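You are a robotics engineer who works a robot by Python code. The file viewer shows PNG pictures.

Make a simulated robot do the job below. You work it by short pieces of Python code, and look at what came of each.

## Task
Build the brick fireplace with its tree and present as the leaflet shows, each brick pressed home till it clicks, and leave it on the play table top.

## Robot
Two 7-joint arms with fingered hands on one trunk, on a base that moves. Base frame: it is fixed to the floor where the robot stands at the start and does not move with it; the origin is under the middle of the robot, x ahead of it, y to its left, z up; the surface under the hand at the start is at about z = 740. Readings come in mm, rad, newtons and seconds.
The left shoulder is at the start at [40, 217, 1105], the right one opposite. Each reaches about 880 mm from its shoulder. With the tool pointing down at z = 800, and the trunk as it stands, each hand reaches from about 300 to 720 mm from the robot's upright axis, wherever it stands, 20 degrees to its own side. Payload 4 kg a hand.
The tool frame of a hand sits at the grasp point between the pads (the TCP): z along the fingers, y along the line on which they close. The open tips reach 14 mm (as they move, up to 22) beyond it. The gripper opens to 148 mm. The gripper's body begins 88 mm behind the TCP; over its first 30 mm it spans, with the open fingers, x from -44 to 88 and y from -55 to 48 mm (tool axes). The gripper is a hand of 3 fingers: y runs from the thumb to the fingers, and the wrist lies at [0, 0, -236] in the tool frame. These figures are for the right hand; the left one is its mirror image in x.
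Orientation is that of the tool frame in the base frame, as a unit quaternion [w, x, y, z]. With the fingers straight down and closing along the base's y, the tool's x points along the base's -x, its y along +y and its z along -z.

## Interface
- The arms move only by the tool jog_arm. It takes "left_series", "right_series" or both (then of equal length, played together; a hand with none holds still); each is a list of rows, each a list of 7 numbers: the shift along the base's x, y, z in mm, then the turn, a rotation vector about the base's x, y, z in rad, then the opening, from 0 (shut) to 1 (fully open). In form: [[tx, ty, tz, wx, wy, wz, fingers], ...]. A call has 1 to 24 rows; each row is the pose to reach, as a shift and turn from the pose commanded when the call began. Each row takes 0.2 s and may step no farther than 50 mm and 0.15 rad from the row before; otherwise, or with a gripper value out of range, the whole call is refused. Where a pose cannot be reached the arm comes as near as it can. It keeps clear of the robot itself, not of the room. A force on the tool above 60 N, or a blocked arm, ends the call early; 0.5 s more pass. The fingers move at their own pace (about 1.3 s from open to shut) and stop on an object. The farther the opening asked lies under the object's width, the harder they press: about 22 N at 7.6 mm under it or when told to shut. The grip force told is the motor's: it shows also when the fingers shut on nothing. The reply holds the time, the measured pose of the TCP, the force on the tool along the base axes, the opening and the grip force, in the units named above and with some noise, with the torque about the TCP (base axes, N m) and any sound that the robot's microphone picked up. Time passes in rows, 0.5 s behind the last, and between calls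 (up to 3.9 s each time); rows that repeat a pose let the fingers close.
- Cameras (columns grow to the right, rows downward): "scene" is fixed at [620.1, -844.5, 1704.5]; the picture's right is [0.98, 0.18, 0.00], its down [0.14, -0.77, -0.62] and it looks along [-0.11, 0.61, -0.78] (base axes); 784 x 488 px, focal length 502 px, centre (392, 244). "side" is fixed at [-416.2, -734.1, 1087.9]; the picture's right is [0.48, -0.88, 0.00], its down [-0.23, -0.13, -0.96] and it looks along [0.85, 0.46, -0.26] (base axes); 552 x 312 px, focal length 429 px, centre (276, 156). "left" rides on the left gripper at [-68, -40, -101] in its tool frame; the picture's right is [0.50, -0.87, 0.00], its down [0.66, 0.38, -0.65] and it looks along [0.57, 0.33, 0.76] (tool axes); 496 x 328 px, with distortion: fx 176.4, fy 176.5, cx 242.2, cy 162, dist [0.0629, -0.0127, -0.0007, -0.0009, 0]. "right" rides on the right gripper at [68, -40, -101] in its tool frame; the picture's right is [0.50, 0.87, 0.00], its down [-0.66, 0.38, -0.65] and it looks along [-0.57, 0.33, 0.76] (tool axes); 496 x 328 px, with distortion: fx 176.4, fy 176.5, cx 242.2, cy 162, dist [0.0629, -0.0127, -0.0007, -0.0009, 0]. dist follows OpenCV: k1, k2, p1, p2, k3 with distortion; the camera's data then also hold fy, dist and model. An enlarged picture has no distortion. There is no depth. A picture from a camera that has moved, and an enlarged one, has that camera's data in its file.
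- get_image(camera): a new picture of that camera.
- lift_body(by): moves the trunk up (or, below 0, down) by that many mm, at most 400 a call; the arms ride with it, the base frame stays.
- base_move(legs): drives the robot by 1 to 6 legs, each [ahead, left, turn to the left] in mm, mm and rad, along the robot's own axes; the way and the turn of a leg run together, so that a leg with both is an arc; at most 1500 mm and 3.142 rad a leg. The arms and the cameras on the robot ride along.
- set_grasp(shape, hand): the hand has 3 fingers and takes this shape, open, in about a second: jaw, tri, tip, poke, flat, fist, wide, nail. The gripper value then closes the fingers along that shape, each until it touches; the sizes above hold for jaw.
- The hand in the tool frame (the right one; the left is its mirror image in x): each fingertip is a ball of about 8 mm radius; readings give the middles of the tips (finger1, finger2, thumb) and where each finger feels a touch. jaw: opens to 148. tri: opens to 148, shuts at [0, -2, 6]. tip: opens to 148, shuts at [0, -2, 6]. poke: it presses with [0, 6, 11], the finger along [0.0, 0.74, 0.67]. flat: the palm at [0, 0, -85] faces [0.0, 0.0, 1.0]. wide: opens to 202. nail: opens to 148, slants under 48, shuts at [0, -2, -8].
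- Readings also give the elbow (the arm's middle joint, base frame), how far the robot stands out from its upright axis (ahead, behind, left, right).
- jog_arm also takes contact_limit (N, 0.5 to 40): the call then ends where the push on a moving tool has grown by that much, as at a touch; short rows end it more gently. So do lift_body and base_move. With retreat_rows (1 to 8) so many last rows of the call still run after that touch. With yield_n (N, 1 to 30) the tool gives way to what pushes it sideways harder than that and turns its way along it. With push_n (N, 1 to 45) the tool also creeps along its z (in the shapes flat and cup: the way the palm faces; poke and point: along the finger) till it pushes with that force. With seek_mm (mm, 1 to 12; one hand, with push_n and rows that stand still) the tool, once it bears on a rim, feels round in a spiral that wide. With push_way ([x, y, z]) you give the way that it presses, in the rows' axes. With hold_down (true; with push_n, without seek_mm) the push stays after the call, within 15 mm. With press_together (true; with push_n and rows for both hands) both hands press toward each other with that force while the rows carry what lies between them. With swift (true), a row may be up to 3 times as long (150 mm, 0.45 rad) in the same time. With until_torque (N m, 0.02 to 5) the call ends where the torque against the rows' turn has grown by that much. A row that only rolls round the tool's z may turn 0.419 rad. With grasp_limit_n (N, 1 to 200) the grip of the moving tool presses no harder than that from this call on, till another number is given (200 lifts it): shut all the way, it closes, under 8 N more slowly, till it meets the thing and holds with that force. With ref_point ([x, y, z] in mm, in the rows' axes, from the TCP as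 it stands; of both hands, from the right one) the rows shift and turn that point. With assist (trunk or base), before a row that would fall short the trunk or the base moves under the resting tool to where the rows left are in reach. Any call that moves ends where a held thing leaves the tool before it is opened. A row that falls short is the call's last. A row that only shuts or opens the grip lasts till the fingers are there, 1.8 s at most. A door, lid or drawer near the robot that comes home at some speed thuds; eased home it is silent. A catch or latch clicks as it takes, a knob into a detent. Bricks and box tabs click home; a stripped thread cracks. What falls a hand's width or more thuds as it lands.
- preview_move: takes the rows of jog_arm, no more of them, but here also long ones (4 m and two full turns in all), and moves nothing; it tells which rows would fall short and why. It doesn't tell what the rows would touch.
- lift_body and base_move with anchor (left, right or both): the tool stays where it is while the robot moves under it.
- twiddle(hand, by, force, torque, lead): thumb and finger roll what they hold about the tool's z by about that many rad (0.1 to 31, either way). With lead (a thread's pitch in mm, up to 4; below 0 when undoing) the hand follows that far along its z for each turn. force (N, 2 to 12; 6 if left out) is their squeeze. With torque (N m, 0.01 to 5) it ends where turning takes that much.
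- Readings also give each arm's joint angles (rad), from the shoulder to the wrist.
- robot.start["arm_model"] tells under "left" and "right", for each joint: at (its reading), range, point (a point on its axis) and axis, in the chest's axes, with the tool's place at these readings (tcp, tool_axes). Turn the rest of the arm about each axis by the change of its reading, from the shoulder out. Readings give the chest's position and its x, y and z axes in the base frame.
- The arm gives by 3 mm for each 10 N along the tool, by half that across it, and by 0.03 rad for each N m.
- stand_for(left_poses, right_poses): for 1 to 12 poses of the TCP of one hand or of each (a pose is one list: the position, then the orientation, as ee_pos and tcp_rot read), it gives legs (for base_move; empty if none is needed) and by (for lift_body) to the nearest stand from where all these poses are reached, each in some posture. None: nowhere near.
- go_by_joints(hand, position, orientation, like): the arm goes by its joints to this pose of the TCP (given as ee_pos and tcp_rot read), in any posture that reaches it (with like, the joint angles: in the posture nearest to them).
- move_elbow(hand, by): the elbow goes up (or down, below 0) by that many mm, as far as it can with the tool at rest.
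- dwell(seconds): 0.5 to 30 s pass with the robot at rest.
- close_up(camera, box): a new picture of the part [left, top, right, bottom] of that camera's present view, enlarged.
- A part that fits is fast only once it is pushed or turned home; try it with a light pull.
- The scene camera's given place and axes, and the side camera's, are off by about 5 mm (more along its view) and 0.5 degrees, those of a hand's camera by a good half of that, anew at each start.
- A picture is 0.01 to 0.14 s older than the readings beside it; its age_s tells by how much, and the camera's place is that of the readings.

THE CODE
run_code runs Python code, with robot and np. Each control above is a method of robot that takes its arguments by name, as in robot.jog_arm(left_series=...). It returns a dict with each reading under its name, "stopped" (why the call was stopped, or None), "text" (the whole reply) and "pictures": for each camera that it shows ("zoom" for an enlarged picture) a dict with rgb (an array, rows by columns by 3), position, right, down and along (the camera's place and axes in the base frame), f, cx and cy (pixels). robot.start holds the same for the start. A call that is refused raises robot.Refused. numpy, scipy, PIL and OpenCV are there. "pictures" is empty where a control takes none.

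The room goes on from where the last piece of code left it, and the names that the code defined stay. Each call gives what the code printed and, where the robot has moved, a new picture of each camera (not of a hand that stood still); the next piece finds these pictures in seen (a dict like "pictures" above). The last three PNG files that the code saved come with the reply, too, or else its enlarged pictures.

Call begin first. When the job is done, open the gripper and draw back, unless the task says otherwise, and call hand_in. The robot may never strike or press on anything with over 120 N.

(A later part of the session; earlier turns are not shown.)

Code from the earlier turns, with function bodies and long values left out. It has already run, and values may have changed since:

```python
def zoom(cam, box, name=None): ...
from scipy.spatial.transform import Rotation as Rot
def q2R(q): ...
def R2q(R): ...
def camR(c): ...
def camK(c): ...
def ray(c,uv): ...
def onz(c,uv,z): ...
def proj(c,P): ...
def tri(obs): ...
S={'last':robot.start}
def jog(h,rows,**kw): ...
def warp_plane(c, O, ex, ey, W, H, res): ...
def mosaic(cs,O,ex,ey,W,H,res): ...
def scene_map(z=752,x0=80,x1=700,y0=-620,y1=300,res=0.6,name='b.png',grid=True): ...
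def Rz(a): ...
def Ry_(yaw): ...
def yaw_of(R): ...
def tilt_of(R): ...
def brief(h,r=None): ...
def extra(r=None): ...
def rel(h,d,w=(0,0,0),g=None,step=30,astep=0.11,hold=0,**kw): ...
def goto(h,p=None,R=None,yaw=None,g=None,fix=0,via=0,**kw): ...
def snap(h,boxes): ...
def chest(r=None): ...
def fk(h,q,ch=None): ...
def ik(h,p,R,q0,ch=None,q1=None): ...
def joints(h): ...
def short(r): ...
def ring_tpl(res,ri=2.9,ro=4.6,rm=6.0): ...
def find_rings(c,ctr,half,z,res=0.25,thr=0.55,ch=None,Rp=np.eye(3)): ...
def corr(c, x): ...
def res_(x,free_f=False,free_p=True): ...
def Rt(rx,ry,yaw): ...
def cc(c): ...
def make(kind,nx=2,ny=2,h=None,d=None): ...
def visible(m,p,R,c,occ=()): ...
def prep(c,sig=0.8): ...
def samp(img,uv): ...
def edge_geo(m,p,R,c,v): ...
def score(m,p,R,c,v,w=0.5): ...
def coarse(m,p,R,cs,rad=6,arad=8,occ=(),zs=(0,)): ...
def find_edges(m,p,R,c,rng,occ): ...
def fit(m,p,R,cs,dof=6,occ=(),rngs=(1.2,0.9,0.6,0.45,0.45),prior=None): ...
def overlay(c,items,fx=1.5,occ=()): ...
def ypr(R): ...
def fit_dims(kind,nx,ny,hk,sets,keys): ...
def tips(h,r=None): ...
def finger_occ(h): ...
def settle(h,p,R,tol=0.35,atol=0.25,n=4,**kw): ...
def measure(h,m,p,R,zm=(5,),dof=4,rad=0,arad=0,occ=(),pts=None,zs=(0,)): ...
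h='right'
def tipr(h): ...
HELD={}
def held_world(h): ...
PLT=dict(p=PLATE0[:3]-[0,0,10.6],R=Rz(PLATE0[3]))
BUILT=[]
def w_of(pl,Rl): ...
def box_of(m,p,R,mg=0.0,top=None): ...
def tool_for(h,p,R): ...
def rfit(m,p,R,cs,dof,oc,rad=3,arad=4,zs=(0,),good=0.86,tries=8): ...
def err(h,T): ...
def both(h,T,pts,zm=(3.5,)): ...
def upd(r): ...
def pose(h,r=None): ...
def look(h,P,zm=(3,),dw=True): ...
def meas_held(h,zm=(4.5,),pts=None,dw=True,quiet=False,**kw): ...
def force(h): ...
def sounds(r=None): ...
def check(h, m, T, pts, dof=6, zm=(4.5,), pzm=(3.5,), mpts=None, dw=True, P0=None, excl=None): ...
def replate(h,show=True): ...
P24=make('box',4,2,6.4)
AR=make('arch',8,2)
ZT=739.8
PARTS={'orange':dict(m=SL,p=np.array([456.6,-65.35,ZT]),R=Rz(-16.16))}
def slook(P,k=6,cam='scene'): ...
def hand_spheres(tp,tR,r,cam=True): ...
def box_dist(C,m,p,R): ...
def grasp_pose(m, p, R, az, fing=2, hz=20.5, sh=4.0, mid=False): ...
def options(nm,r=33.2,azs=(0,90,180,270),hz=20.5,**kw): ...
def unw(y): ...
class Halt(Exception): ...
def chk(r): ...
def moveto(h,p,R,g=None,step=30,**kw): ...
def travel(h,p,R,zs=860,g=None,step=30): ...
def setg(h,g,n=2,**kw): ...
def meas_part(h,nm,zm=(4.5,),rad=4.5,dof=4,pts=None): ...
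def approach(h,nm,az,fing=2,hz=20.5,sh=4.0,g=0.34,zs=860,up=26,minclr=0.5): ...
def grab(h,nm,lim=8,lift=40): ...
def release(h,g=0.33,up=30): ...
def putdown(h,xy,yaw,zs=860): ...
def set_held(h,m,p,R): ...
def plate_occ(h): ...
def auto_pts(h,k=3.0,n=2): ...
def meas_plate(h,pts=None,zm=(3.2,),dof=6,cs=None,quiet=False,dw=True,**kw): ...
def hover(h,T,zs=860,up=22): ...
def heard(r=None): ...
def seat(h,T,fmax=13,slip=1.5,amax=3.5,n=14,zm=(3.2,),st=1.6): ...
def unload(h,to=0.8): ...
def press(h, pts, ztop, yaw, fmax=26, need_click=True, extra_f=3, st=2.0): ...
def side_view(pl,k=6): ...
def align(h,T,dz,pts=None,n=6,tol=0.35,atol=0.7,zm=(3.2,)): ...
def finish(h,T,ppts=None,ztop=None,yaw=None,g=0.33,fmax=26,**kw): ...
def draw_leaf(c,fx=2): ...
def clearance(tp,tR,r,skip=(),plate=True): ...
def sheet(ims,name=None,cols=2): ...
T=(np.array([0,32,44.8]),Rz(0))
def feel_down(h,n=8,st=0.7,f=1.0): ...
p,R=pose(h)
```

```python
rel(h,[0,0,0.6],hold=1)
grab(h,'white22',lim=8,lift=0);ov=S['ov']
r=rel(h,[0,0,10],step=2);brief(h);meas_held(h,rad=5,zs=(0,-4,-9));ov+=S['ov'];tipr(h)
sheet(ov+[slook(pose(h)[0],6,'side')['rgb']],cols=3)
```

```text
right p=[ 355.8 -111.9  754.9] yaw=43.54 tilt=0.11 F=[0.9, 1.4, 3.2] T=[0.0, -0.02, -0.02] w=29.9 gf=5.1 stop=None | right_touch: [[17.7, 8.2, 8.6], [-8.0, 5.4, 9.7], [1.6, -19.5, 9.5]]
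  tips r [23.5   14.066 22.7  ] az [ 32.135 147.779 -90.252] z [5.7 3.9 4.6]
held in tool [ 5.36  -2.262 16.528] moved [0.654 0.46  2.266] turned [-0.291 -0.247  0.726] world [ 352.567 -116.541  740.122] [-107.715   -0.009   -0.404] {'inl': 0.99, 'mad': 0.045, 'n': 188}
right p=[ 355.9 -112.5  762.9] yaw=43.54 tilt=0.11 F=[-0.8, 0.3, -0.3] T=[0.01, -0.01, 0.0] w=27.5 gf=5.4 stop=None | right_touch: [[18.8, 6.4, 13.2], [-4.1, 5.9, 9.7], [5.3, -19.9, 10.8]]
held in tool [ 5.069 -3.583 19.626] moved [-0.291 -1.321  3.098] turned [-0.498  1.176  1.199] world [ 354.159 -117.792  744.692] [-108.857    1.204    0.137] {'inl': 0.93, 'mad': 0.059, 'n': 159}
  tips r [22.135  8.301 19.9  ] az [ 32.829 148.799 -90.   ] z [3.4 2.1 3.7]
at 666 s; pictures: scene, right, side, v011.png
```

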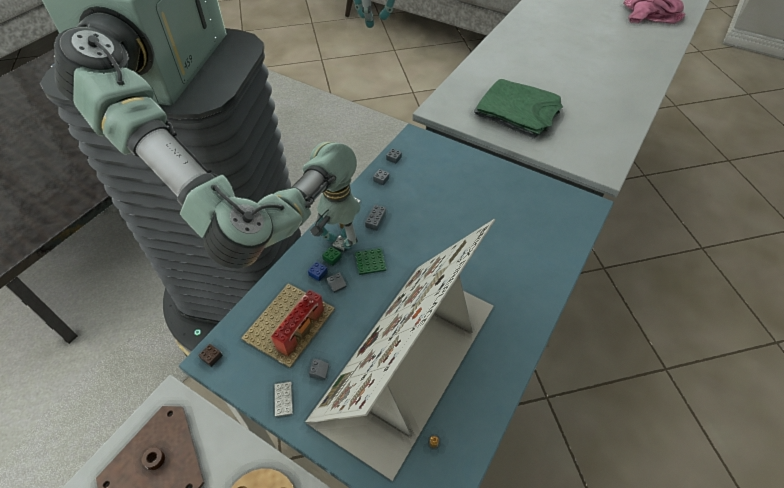

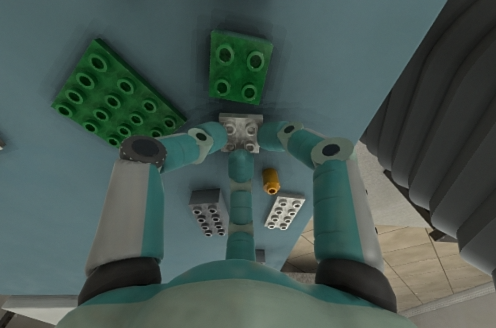

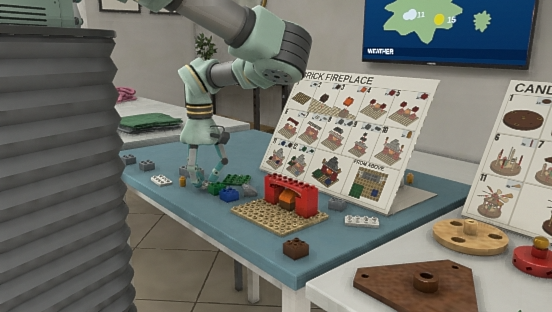

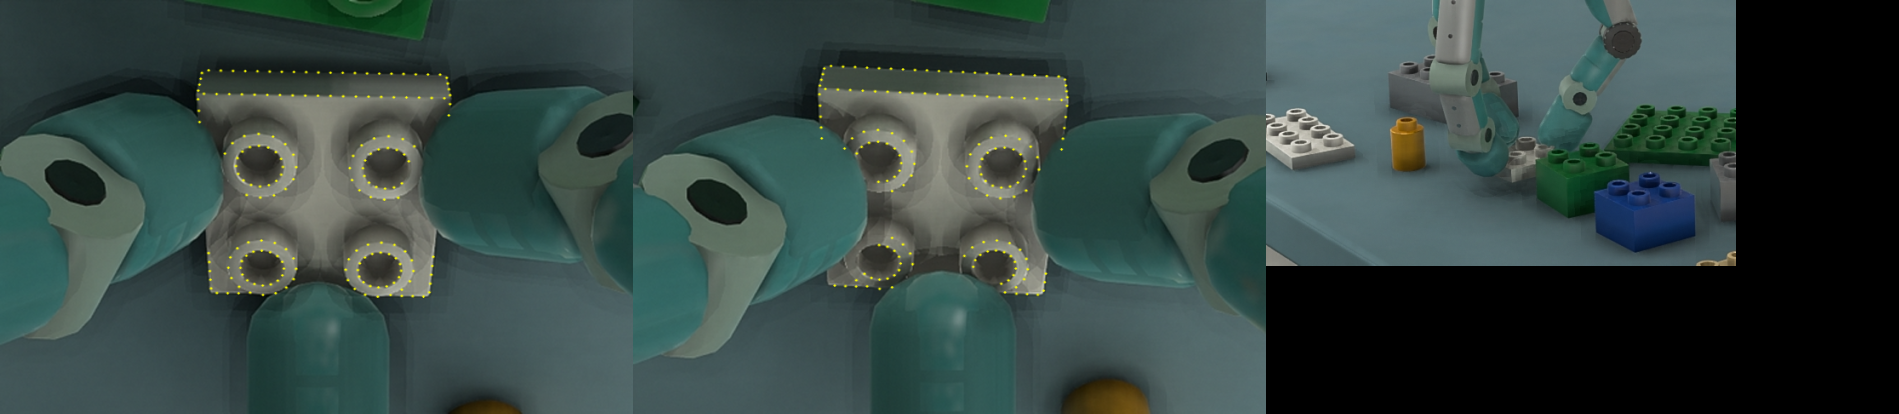

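```python
for i in range(3):
    upd(robot.dwell(seconds=2));meas_held(h,rad=4,zs=(0,-4));brief(h)
tipr(h);sheet(S['ov'])
```

```text
held in tool [ 4.844 -3.144 19.509] moved [-0.226  0.439 -0.117] turned [-1.038 -3.287  0.021] world [ 354.014 -117.422  744.804] [-108.853   -0.46    -2.877] {'inl': 0.94, 'mad': 0.056, 'n': 162}
right p=[ 355.8 -112.4  762.8] yaw=43.54 tilt=0.11 F=[0.2, 0.2, 0.5] T=[0.02, 0.0, -0.02] w=26.2 gf=8.1 stop=None | right_touch: [[17.8, 7.4, 14.0], [-3.4, 4.2, 10.3], [4.0, -19.2, 11.3]]
held in tool [ 4.87 -3.08 19.4 ] moved [ 0.027  0.064 -0.109] turned [0.984 0.394 0.021] world [ 353.956 -117.291  744.915] [-108.857   -0.855   -1.895] {'inl': 0.95, 'mad': 0.044, 'n': 153}
right p=[ 355.8 -112.4  762.8] yaw=43.54 tilt=0.11 F=[-0.8, 0.0, -0.3] T=[0.0, -0.02, 0.0] w=27.0 gf=7.8 stop=None | right_touch: [[18.2, 8.0, 14.1], [-3.2, 3.9, 9.9], [4.6, -19.6, 12.2]]
held in tool [ 4.869 -3.063 19.338] moved [-0.001  0.017 -0.062] turned [-0.097 -0.093 -0.016] world [ 353.94  -117.376  744.978] [-108.842   -0.852   -2.031] {'inl': 0.95, 'mad': 0.051, 'n': 152}
right p=[ 355.8 -112.4  762.8] yaw=43.54 tilt=0.11 F=[0.4, 0.2, 0.3] T=[0.01, 0.01, 0.0] w=27.0 gf=7.6 stop=None | right_touch: [[18.4, 8.3, 14.3], [-3.8, 4.5, 9.9], [4.6, -20.1, 12.4]]
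  tips r [21.192  7.669 19.802] az [ 32.865 157.782 -90.868] z [5.6 2.3 3.9]
at 674 s; pictures: scene, side, v012.png
```

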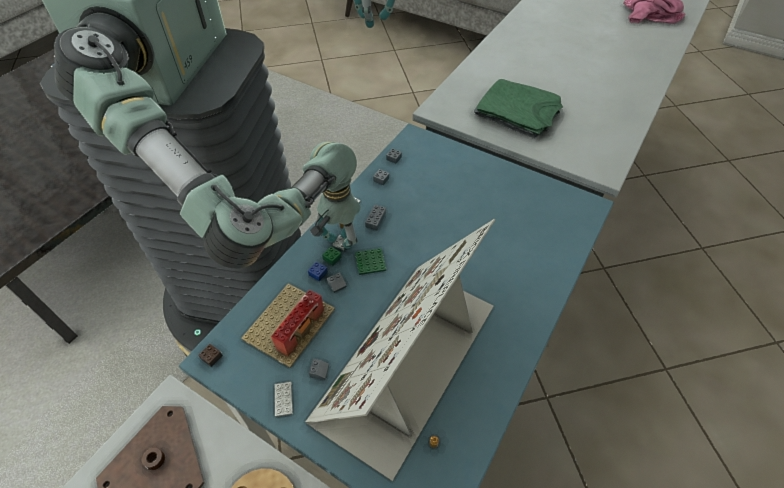

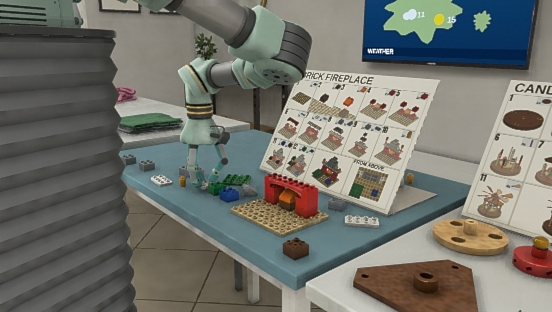

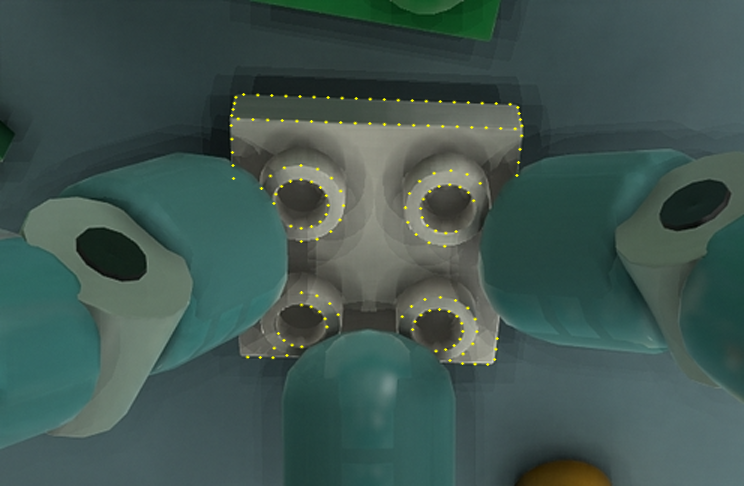

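```python
PARTS.pop('white22')
chk(rel(h,[0,0,25],step=5));meas_held(h)
T=(np.array([0,32,64.0]),Rz(0))
p,R=w_of(*T);tp,tR=tool_for(h,p,R);print(clearance(tp,tR,31))
chk(rel(h,[0,0,852-pose(h)[0][2]],step=10));moveto(h,np.r_[tp[:2],852],tR,step=15)
ok=align(h,T,7.0);print(ok);sheet(S['ov'][:2])
```

```text
held in tool [ 4.798 -3.057 19.429] moved [-0.071  0.006  0.091] turned [ 0.164 -0.007  0.093] world [ 354.331 -118.134  770.621] [-108.964   -0.977   -2.104] {'inl': 0.92, 'mad': 0.062, 'n': 151}
[(-1.4, 'arch'), (17.6, 'red1')]
err [ 0.102  0.343 28.601] ang [-0.067 -0.141 -0.386] inl 0.94 0.98 | plate [ 297.801 -348.813  739.778] -109.63 | in tool [ 4.783 -3.112 19.417]
err [ 0.379 -0.641  6.686] ang [-0.379 -0.16  -0.322] inl 0.94 0.97 | plate [ 295.916 -351.166  739.094] -109.58 | in tool [ 4.826 -3.07  19.384]
err [-0.339 -0.427  7.333] ang [-0.451 -0.142 -0.288] inl 0.94 0.97 | plate [ 296.791 -349.976  739.237] -109.53 | in tool [ 4.821 -3.051 19.415]
err [-0.364 -0.46   7.284] ang [-0.52  -0.256 -0.249] inl 0.94 0.97 | plate [ 296.787 -349.978  739.226] -109.53 | in tool [ 4.854 -3.051 19.375]
err [ 0.224 -0.194  6.788] ang [0.075 0.126 0.164] inl 0.94 0.98 | plate [ 295.992 -350.732  740.169] -109.52 | in tool [ 4.83  -3.074 19.397]
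True
at 687 s; pictures: scene, right, side, v013.png
```

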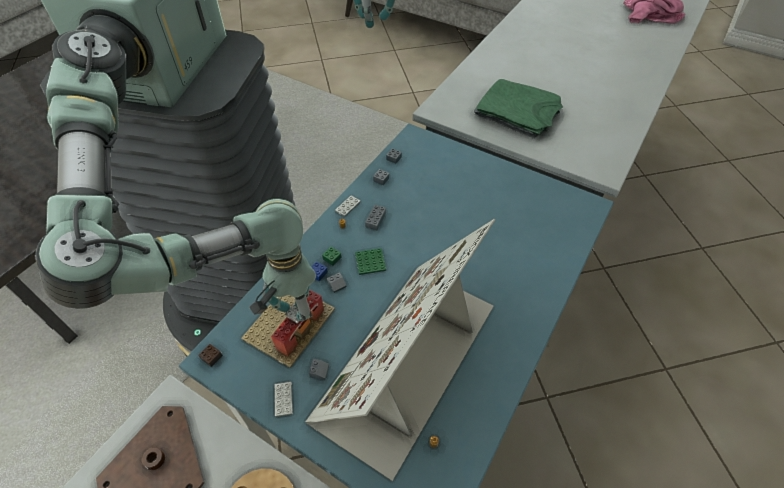

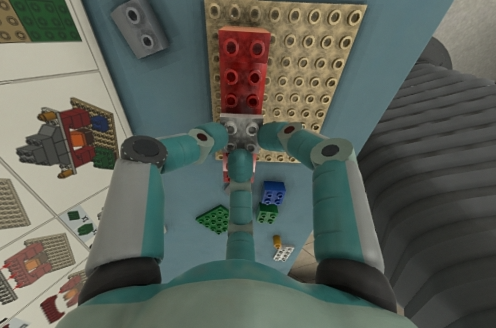

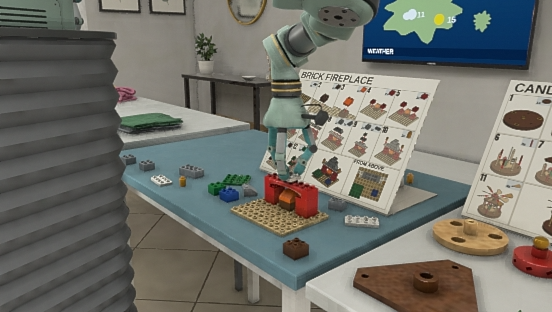

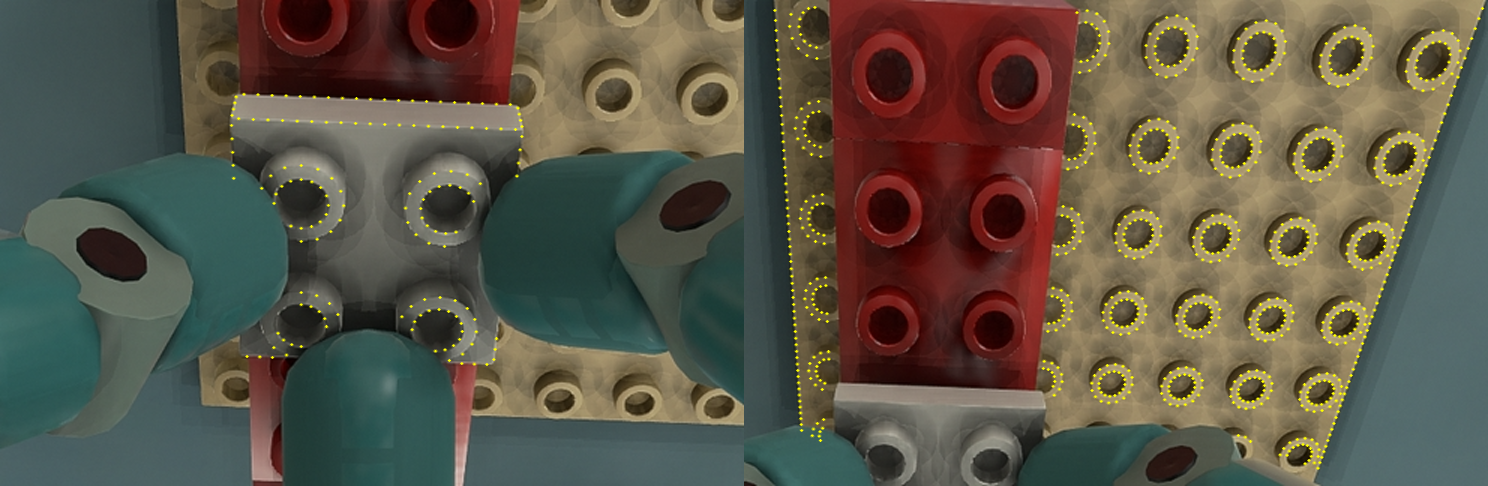

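```python
finish(h,T,g=0.29,fmax=26,slip=1.2,amax=3)
```

```text
e [ 0.1  -0.25  4.83] a [-0.2  0.3  0.3] F [-0.2 -0.  -0.2] slip [ 0.  0. -0.] 0.93 0.98  
 e [-0.15  0.09  3.4 ] a [-0.2  0.3  0.1] F [-0.9  0.1  0.2] slip [ 0.1 -0.  -0.1] 0.94 0.95  
 e [-0.21  0.09  3.02] a [0.  0.7 0.1] F [-0.3  0.5  2.4] slip [-0.   0.  -0.1] 0.94 0.97  
 e [-0.3   0.03  2.76] a [-0.2  1.3  0.1] F [0.3 0.7 4.3] slip [-0.1  0.2 -0.2] 0.91 0.97  
 e [-0.19  0.12  2.49] a [0.4 1.1 0.1] F [-0.2  0.3  9. ] slip [ 0.1 -0.1 -0.7] 0.89 0.98  
 e [-0.2   0.12  2.49] a [0.5 1.2 0. ] F [-0.6  0.4 10.7] slip [ 0.1 -0.1 -0.7] 0.9 0.98  
 e [-0.31  0.05 -0.25] a [-0.   0.9  0. ] F [-0.5  0.7  9. ] slip [ 0.3  0.1 -0.8] 0.91 0.98 click 
unloaded [ 0.18 -0.12 -1.44]
released 42.3 [-0.09 -0.29  0.76] [None, [-23.7, 18.8, 12.6], None]
placed err [0.22  0.172 0.333] ang [ 0.012  0.476 -0.007] inl 0.97 0.98 | plate [ 296.825 -351.132  739.527] -108.85
press [ 0. 32.] [np.float64(-0.5), np.float64(2.4), np.float64(4.4), np.float64(9.7), np.float64(12.5), np.float64(16.9), np.float64(21.8), np.float64(26.5)] lat [-4.7 -0.7] z -0.9 w 0.0
placed err [0.069 0.157 0.258] ang [0.093 0.203 0.005] inl 0.98 0.96 | plate [ 296.898 -351.031  740.403] -108.78
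white22 clicks 1
at 716 s; pictures: scene, right, side, v014.png
```

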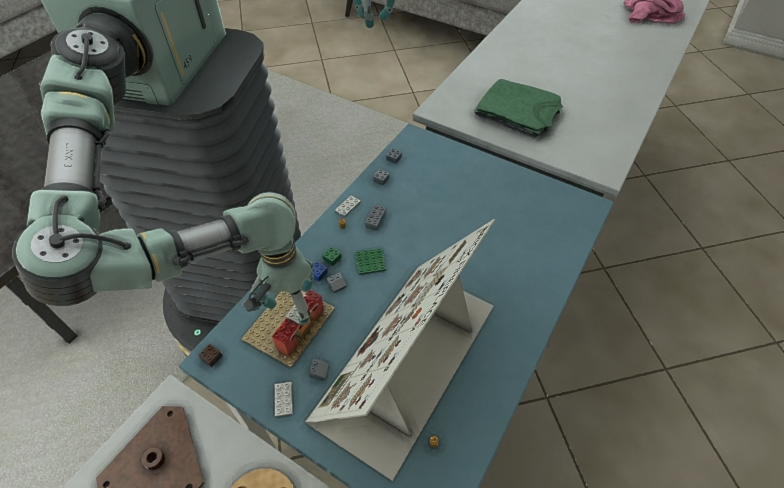

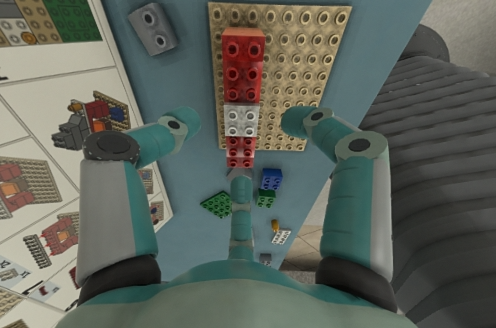

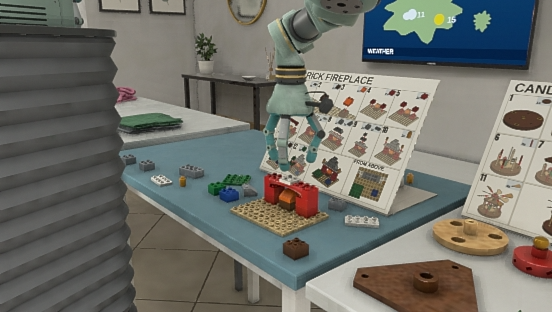

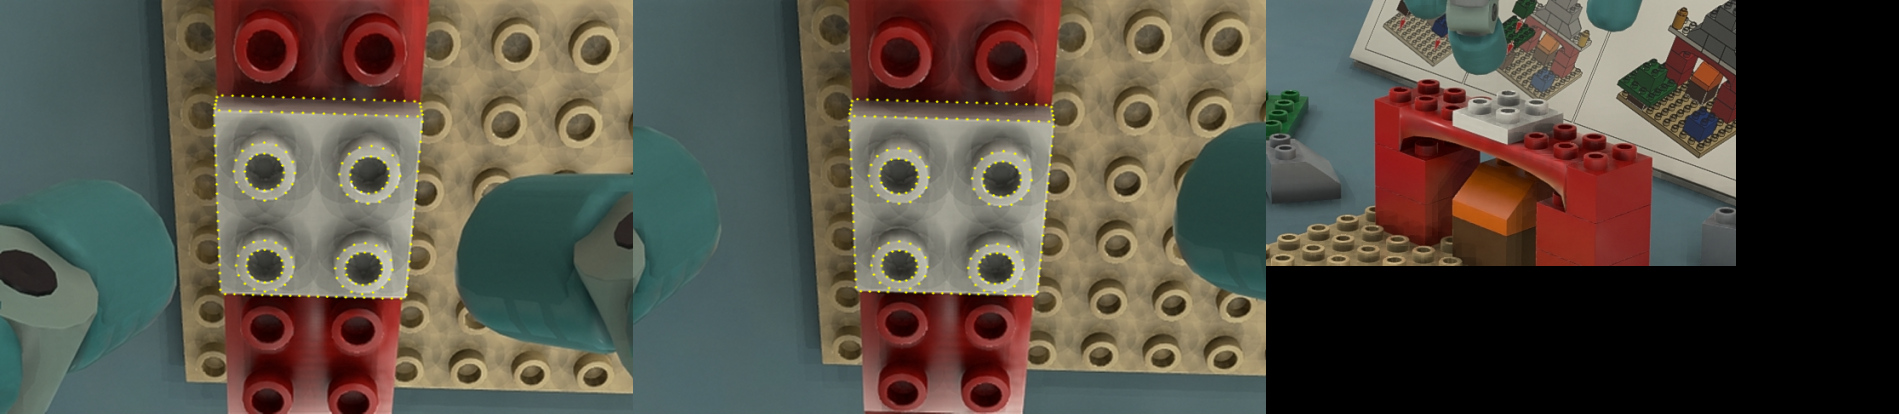

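```python
P24['zm']=(3.2,);P24['pts']=[[0,0,6]]
def feel_down(h,n=8,st=0.6,f=1.2):
    for i in range(n):
        upd(robot.dwell(seconds=0.5));F=force(h)
        if F[2]>f: break
        rel(h,[0,0,-st],hold=1)
    print('  on table F',F,S['last'].get(h+'_touch'))
def pick_thin(h,nm,az,fing,lim=8,g=0.33,sh=4.5,zs=880):
    approach(h,nm,az,fing=fing,sh=sh,g=g,zs=zs,hz=17.3);feel_down(h);meas_part(h,nm)
    grab(h,nm,lim=lim,lift=0);ov=S['ov']
    r=rel(h,[0,0,10],step=2);brief(h);meas_held(h,rad=5,zs=(0,-4,-9));ov+=S['ov']
    upd(robot.dwell(seconds=2.5));meas_held(h,rad=4,zs=(0,-4));upd(robot.dwell(seconds=1.5));meas_held(h,rad=4,zs=(0,-4));ov+=S['ov'];tipr(h);brief(h)
    sheet(ov+[slook(pose(h)[0],6,'side')['rgb']],cols=2)
pick_thin(h,'white24a',180,2)
```

```text
white24a [337.87    4.716 740.106] [-115.945    0.       0.   ] moved [-0.498 -2.817  0.306] {'inl': 0.97, 'mad': 0.044, 'n': 398}
clearance [(21.3, 'grey24'), (37.2, 'grey_b')] yaw 34
white24a [337.079   5.093 739.535] [-115.993    0.       0.   ] moved [-0.792  0.377 -0.57 ] {'inl': 0.97, 'mad': 0.049, 'n': 373}
white24a [337.494   5.    740.154] [-116.03    0.      0.  ] moved [ 0.415 -0.092  0.619] {'inl': 0.98, 'mad': 0.045, 'n': 376}
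white24a [337.574   5.952 740.33 ] [-116.027    0.       0.   ] moved [0.08  0.951 0.176] {'inl': 0.98, 'mad': 0.047, 'n': 379}
at grasp, off by [ 0.593 -0.399 -0.129] F [0.1  0.01 0.1 ]
  on table F [-0.72  0.54  1.76] [[27.8, 17.3, 15.3], None, [-2.2, -34.9, 15.2]]
white24a [337.572   5.425 740.43 ] [-115.972    0.       0.   ] moved [-0.002 -0.527  0.101] {'inl': 0.96, 'mad': 0.051, 'n': 366}
right p=[347.5  25.9 756.2] yaw=33.83 tilt=0.11 F=[-0.9, 0.1, 3.8] T=[-0.01, -0.02, 0.03] w=29.5 gf=4.9 stop=None | right_touch: [[17.1, 8.4, 10.5], [-6.6, 4.1, 10.0], [2.1, -18.8, 9.8]]
  tips r [22.856 12.355 23.71 ] az [ 32.856 150.945 -91.692] z [5.2 3.5 5.3]
held in tool [ 19.722 -11.646  16.705] moved [ 2.005 -0.555  0.834] turned [ 0.083  0.349 -0.493] world [336.869   4.558 740.327] [-115.608    0.029    0.229] {'inl': 0.95, 'mad': 0.05, 'n': 308}
right p=[346.3  23.8 763.9] yaw=33.83 tilt=0.16 F=[-0.5, 0.1, 0.9] T=[0.0, 0.01, 0.02] w=26.3 gf=8.0 stop=None | right_touch: [[18.4, 6.4, 13.2], [-4.1, 6.1, 12.0], [4.7, -22.5, 14.2]]
held in tool [ 21.161 -13.508  19.954] moved [ 1.439 -1.862  3.25 ] turned [-2.427 -1.158  1.428] world [337.444   0.715 745.591] [-116.994    0.497   -2.385] {'inl': 0.92, 'mad': 0.057, 'n': 288}
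held in tool [ 21.15  -13.519  19.899] moved [-0.011 -0.011 -0.056] turned [ 0.063 -0.063 -0.009] world [337.464   0.71  745.646] [-116.981    0.408   -2.366] {'inl': 0.95, 'mad': 0.056, 'n': 292}
held in tool [ 21.145 -13.517  19.904] moved [-0.005  0.003  0.005] turned [ 0.005 -0.005 -0.001] world [337.466   0.715 745.641] [-116.981    0.4     -2.365] {'inl': 0.94, 'mad': 0.056, 'n': 291}
  tips r [19.981  9.5   21.7  ] az [ 31.701 143.13  -90.   ] z [5.1 3.5 4.1]
right p=[346.4  23.6 763.8] yaw=33.83 tilt=0.16 F=[-0.3, 0.2, -0.3] T=[0.01, 0.0, -0.02] w=26.3 gf=8.0 stop=None | right_touch: [[17.8, 5.5, 13.2], [-4.1, 5.8, 11.7], [5.3, -21.7, 14.2]]
at 743 s; pictures: scene, right, side, v015.png
```

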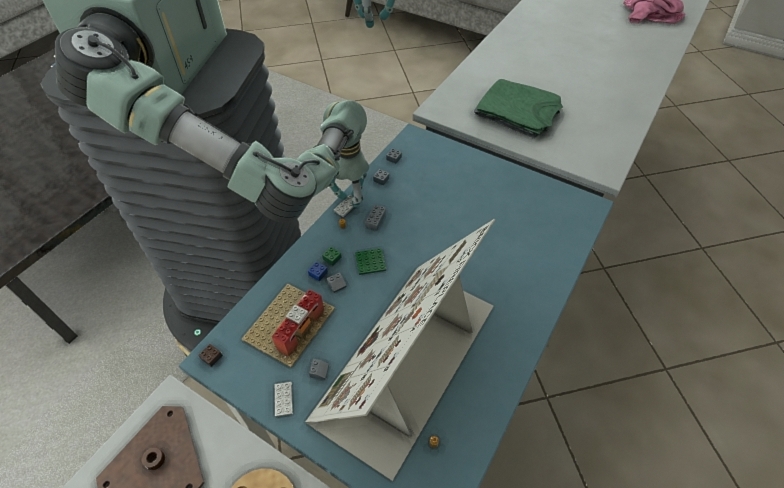

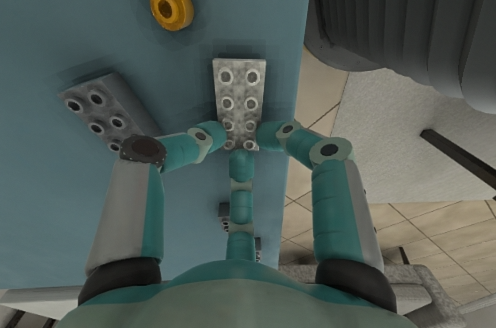

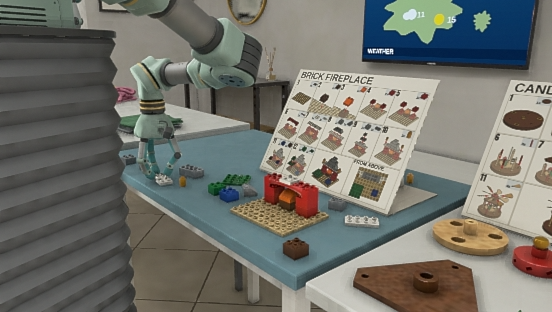

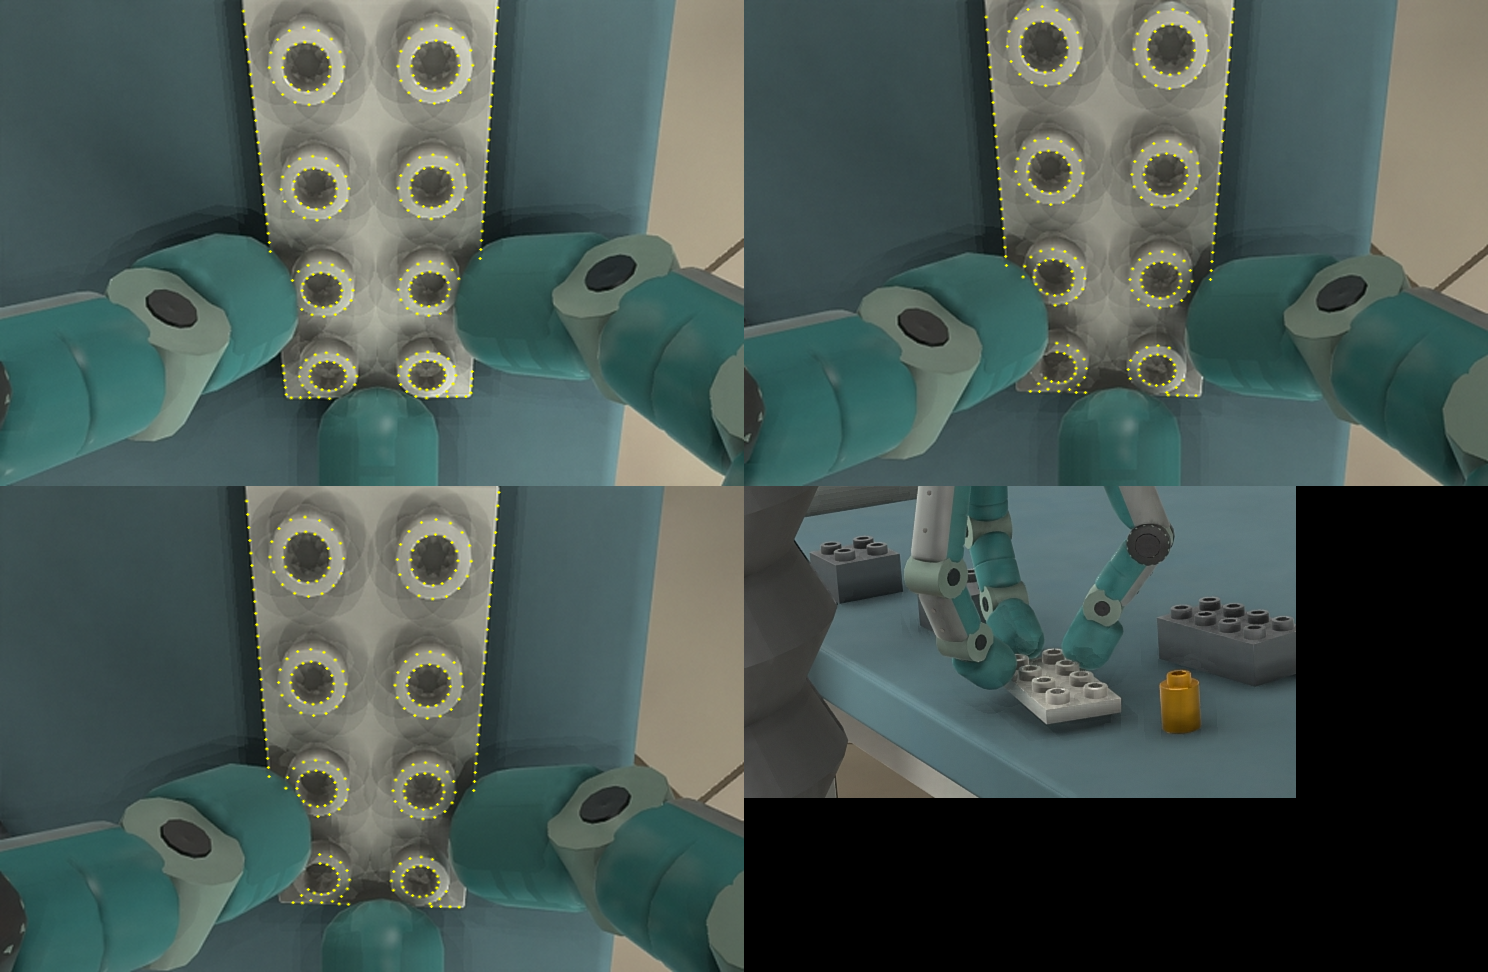

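```python
def carry(h,T,zs,step=15):
    PARTS.pop(HELD[h]['nm'],None)
    p,R=w_of(*T);tp,tR=tool_for(h,p,R);print('yaw',round(yaw_of(tR)),clearance(tp,tR,31))
    chk(rel(h,[0,0,30],step=6));chk(rel(h,[0,0,zs-pose(h)[0][2]],step=12));moveto(h,np.r_[tp[:2],zs],tR,step=step);joints(h)
T=(np.array([-48,32,64.0]),Rz(0));Tb=(T[0]+[-0.35,0,0],T[1])
carry(h,T,858)
ok=align(h,Tb,9.5,atol=0.5);print(ok);ov=S['ov'][:1]
if ok:
    cl,e,a=seat(h,Tb,fmax=1.8,amax=1.8,st=1.1)
sheet(ov+S['ov'][:1]+[side_view([-30,32,60])],cols=3)
```

```text
yaw 42 [(6.7, 'arch'), (22.3, 'red1')]
  q [1.285, 1.042, -1.641, 2.072, -2.402, 1.663, 1.407] elbow [172.4, -499.9, 1162.8] chest [-48.6, 14.3, 1226.7]
err [ 0.321 -1.353 36.112] ang [-0.266  0.023  0.255] inl 0.93 0.98 | plate [ 296.053 -351.559  738.386] -108.83 | in tool [ 21.357 -13.655  19.88 ]
err [ 0.501 -0.188  9.424] ang [-0.267  0.251  0.254] inl 0.93 1.0 | plate [ 296.474 -348.958  739.584] -108.85 | in tool [ 21.296 -13.622  20.032]
err [ 0.382 -0.151  9.471] ang [-0.229  0.206  0.247] inl 0.93 1.0 | plate [ 296.435 -348.94   739.551] -108.86 | in tool [ 21.296 -13.638  20.006]
err [ 0.443 -0.179  9.47 ] ang [-0.247  0.224  0.247] inl 0.93 0.99 | plate [ 296.457 -348.895  739.546] -108.86 | in tool [ 21.305 -13.636  20.015]
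err [-0.451  0.056  9.044] ang [-0.252  0.211  0.246] inl 0.93 1.0 | plate [ 295.828 -350.624  739.568] -108.83 | in tool [ 21.299 -13.629  20.021]
err [-0.408  0.099  9.045] ang [-0.272  0.211  0.241] inl 0.93 1.0 | plate [ 295.833 -350.678  739.667] -108.84 | in tool [ 21.303 -13.633  20.012]
err [ 0.049 -0.091  8.783] ang [-0.165  0.199  0.23 ] inl 0.93 1.0 | plate [ 295.811 -350.634  739.54 ] -108.84 | in tool [ 21.295 -13.644  19.999]
True
 e [0.07 0.62 7.29] a [-0.3  0.2  0.3] F [-0.   0.1 -0. ] slip [ 0.  0. -0.] 0.93 1.0  
 e [ 0.53 -0.23  4.57] a [-0.8 -3.2 -1.6] F [-0.2  0.1  0.4] slip [ 0.4  0.3 -0.8] 0.89 1.0
at 761 s; pictures: scene, right, side, v016.png
```

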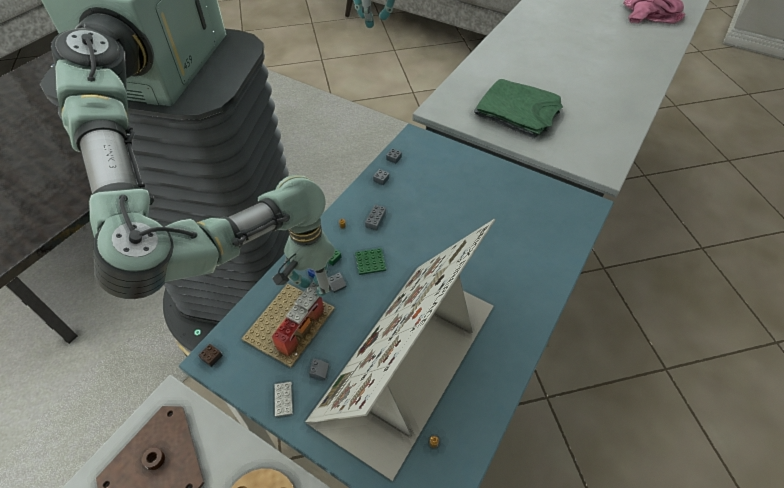

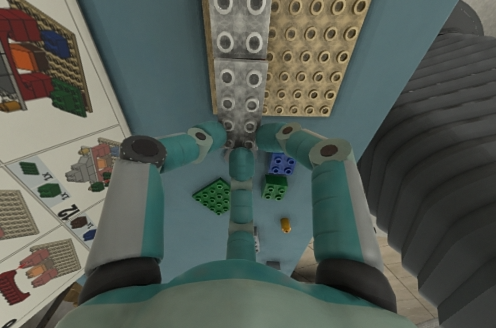

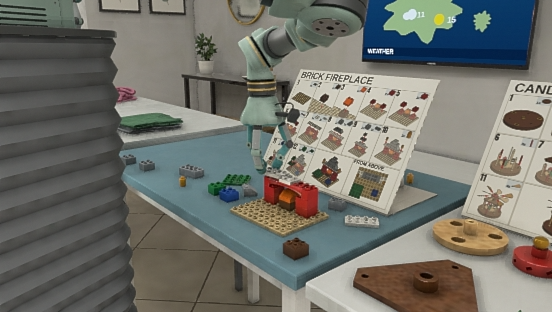

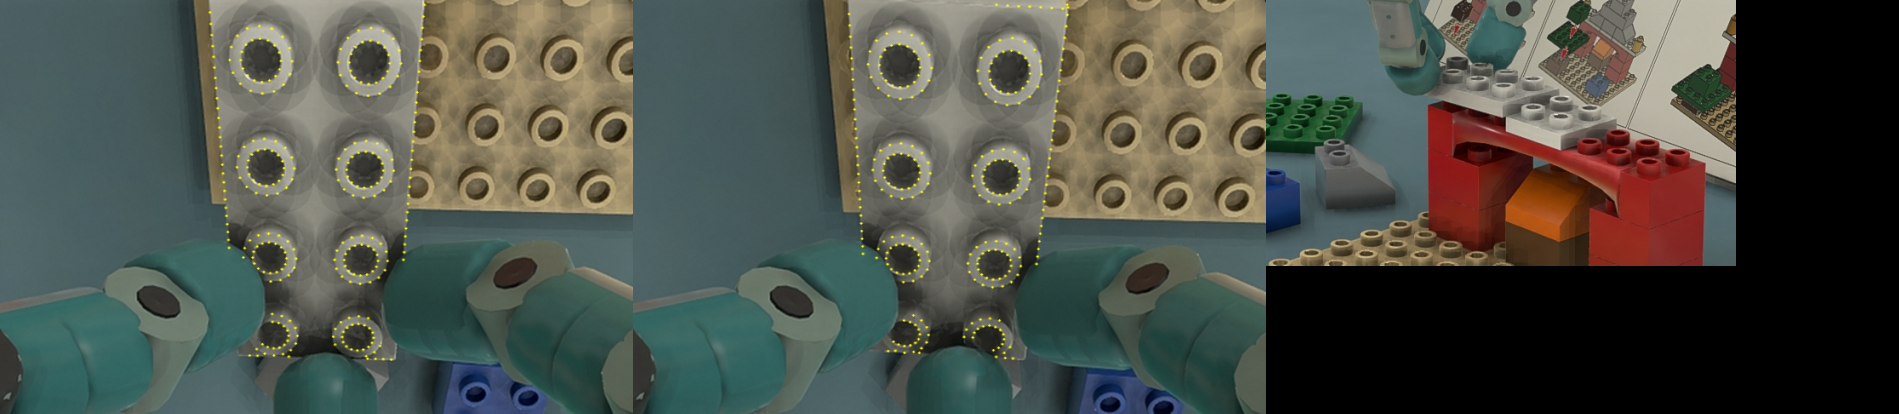

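```python
rel(h,[0,0,4],step=2,hold=1)
Tb=(T[0]+[-0.85,0,0],T[1])
ok=align(h,Tb,8.2,atol=0.6);print(ok);ov=S['ov'][:1]
def lower_to(h,T,dz,st=1.2,n=8,amax=1.5):
    e,a=err(h,T)
    for i in range(n):
        if e[2]<dz+0.3: break
        rel(h,-PLT['R']@np.r_[e[:2],0]*0.6+[0,0,-min(st,e[2]-dz+0.2)],hold=1);e,a=both(h,T,None,(3.2,))
        if np.abs(a).max()>amax or force(h)[2]>1.5: print('touch',force(h));break
    return e,a
if ok:
    e,a=lower_to(h,Tb,5.2)
sheet(ov+S['ov'][:1]+[side_view([-30,32,60])],cols=3)
```

```text
err [1.14  0.348 8.539] ang [-0.834 -3.014 -1.831] inl 0.89 0.99 | plate [ 295.306 -350.191  739.854] -108.82 | in tool [ 21.767 -13.335  19.23 ]
err [-0.119  0.744  7.812] ang [ 0.01   0.229 -0.135] inl 0.9 1.0 | plate [ 296.27  -349.308  739.831] -108.82 | in tool [ 21.724 -13.321  19.309]
err [-0.391 -0.119  7.459] ang [-0.042  0.128 -0.116] inl 0.9 1.0 | plate [ 295.37  -349.386  738.944] -108.73 | in tool [ 21.743 -13.319  19.294]
err [-0.237 -0.129  9.249] ang [ 0.061  0.208 -0.115] inl 0.89 1.0 | plate [ 296.964 -349.151  739.303] -108.76 | in tool [ 21.703 -13.311  19.304]
True
err [ 0.31  -0.247  7.867] ang [-0.007  0.097 -0.115] inl 0.9 1.0 | plate [ 296.449 -350.607  739.307] -108.88 | in tool [ 21.758 -13.332  19.28 ]
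err [-0.548 -0.044  6.511] ang [ 0.042  0.194 -0.104] inl 0.92 1.0 | plate [ 296.029 -351.237  739.199] -108.75 | in tool [ 21.734 -13.322  19.256]
err [ 0.027 -0.129  5.013] ang [ 0.074  0.175 -0.154] inl 0.91 1.0 | plate [ 295.678 -350.863  739.702] -108.78 | in tool [ 21.734 -13.34   19.299]
at 769 s; pictures: scene, right, side, v017.png
```

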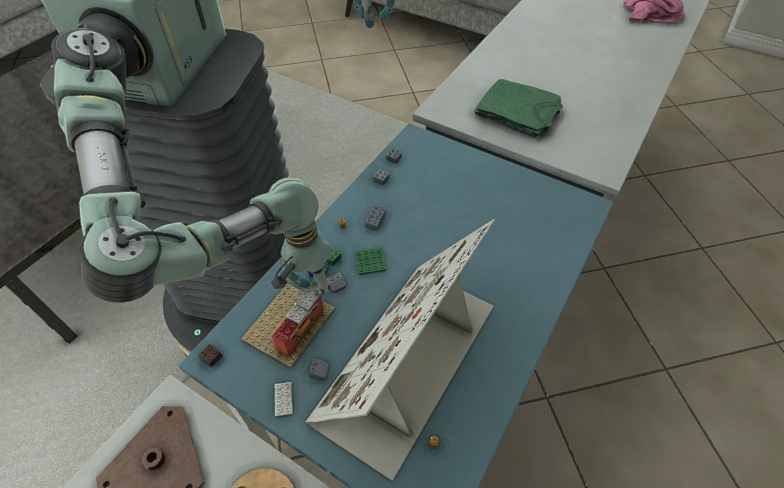

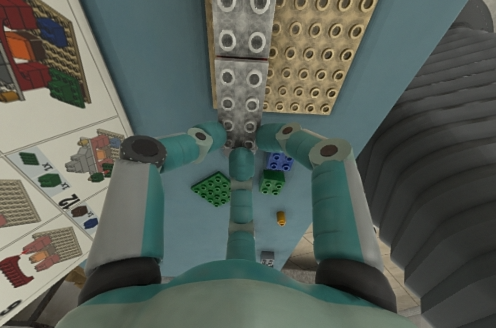

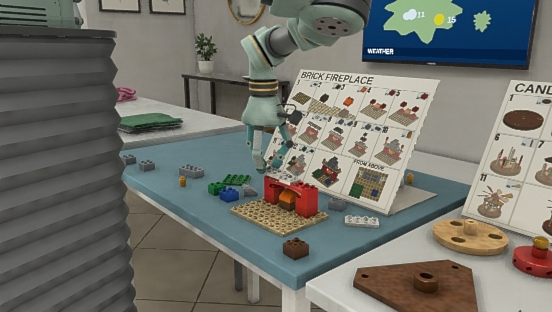

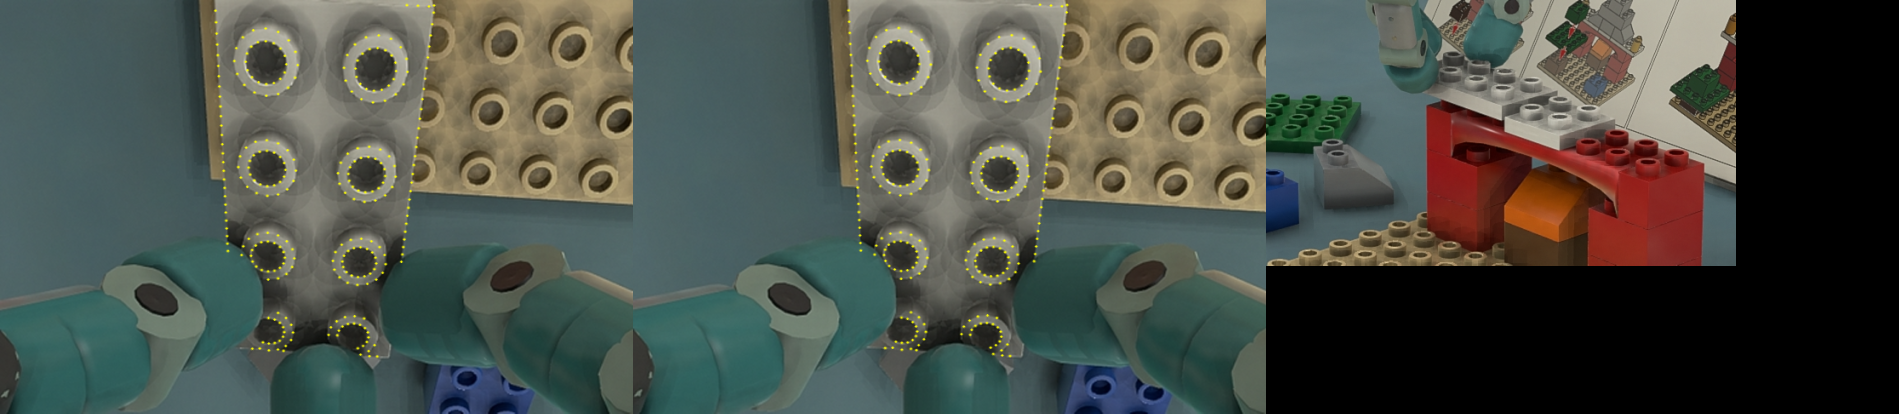

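```python
Tb=(T[0]+[-0.2,0,0],T[1])
e,a=lower_to(h,Tb,4.3,st=0.6);e,a=lower_to(h,Tb,3.0,st=0.8,n=5);print(force(h))
if e[2]<3.7 and np.hypot(e[0],e[1])<0.7 and np.abs(a).max()<2.5:
    unload(h);release(h,0.3,30);e,a=check(h,P24,T,None)
sheet(S['ov'][:1]+[side_view([-30,32,60])],cols=3)
```

```text
err [-0.111 -0.286  4.772] ang [ 0.016  0.122 -0.111] inl 0.91 1.0 | plate [ 295.657 -350.865  739.573] -108.78 | in tool [ 21.744 -13.315  19.241]
err [0.373 0.    4.195] ang [ 0.15  -1.342 -0.544] inl 0.91 1.0 | plate [ 296.23  -350.132  740.718] -108.74 | in tool [ 22.22  -13.552  18.776]
err [ 0.397 -0.032  4.219] ang [ 0.002 -1.425 -0.514] inl 0.91 1.0 | plate [ 296.22  -350.111  740.627] -108.74 | in tool [ 22.249 -13.522  18.751]
err [ 0.347 -0.057  4.026] ang [-0.047 -2.712 -0.419] inl 0.89 1.0 | plate [ 296.62  -349.743  739.058] -108.72 | in tool [ 22.336 -13.731  18.385]
touch [ 0.75 -0.68  2.34]
[ 0.75 -0.68  2.34]
at 773 s; pictures: scene, side, v018.png
```

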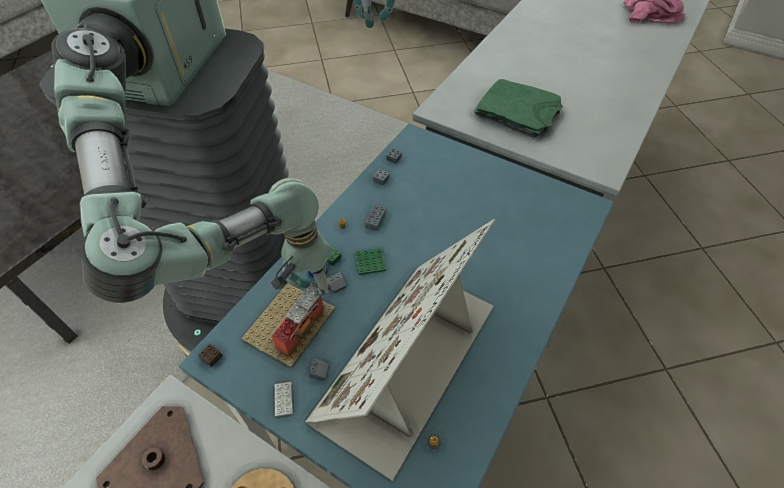

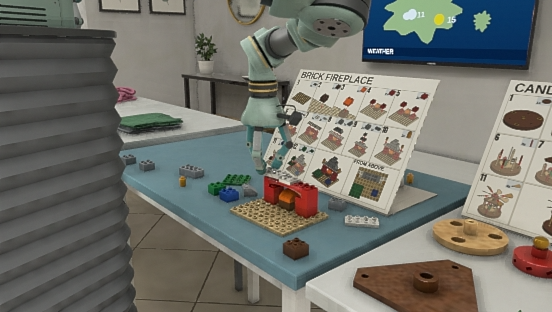

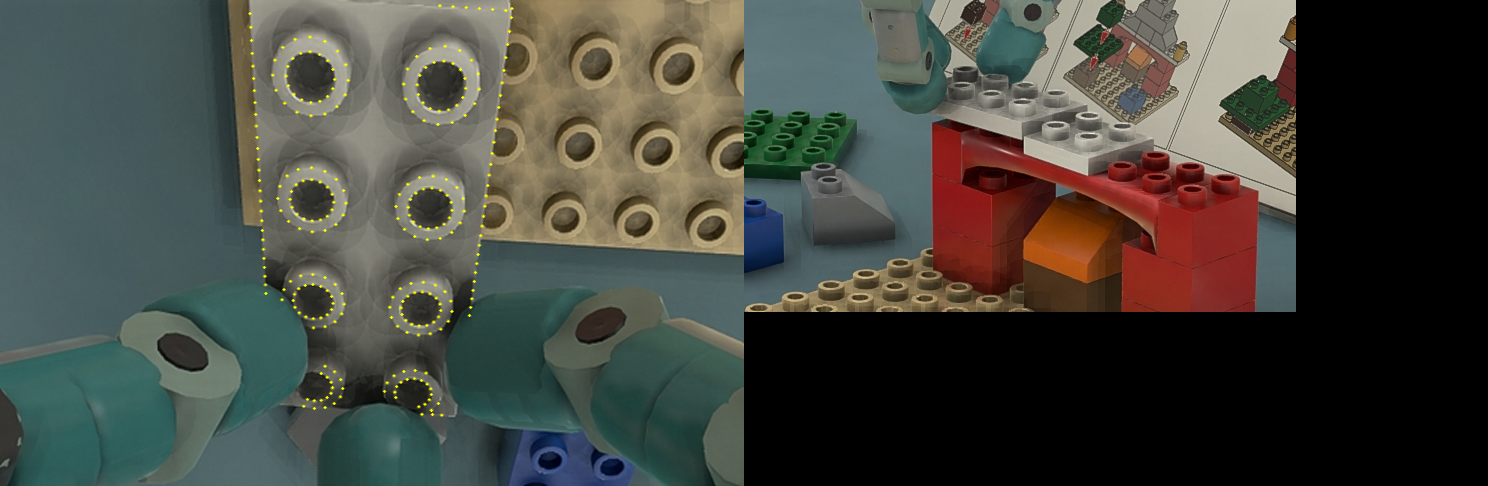

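```python
def tip_about(h,piv_pl,deg,axis=1,shift=(0,0,0)):
    piv=w_of(piv_pl,np.eye(3))[0];p0,R0=pose(h);w=PLT['R'][:,axis]*np.radians(deg)
    return rel(h,Rot.from_rotvec(w).apply(p0-piv)+piv-p0+PLT['R']@np.array(shift,float),w,hold=1)
tip_about(h,[-56,32,67.5],2.7,shift=(-0.6,0,0.8));e,a=both(h,T,None,(3.2,));print(force(h))
if a[1]<-1: tip_about(h,[-56,32,67.5],-a[1],shift=(-0.3,0,0));e,a=both(h,T,None,(3.2,));print(force(h))
sheet(S['ov'][:1]+[side_view([-30,32,60])],cols=3)
```

```text
err [ 0.234 -0.001  3.924] ang [-0.093 -2.144 -0.254] inl 0.9 0.99 | plate [ 297.441 -348.96   739.845] -108.89 | in tool [ 22.446 -13.721  17.849]
[0.23 0.61 1.28]
err [0.239 0.005 3.889] ang [-0.189 -0.331 -0.074] inl 0.91 0.99 | plate [ 297.005 -349.925  739.704] -109.26 | in tool [ 22.509 -13.688  17.826]
[-0.24  0.06  0.12]
at 775 s; pictures: scene, right, side, v019.png
```

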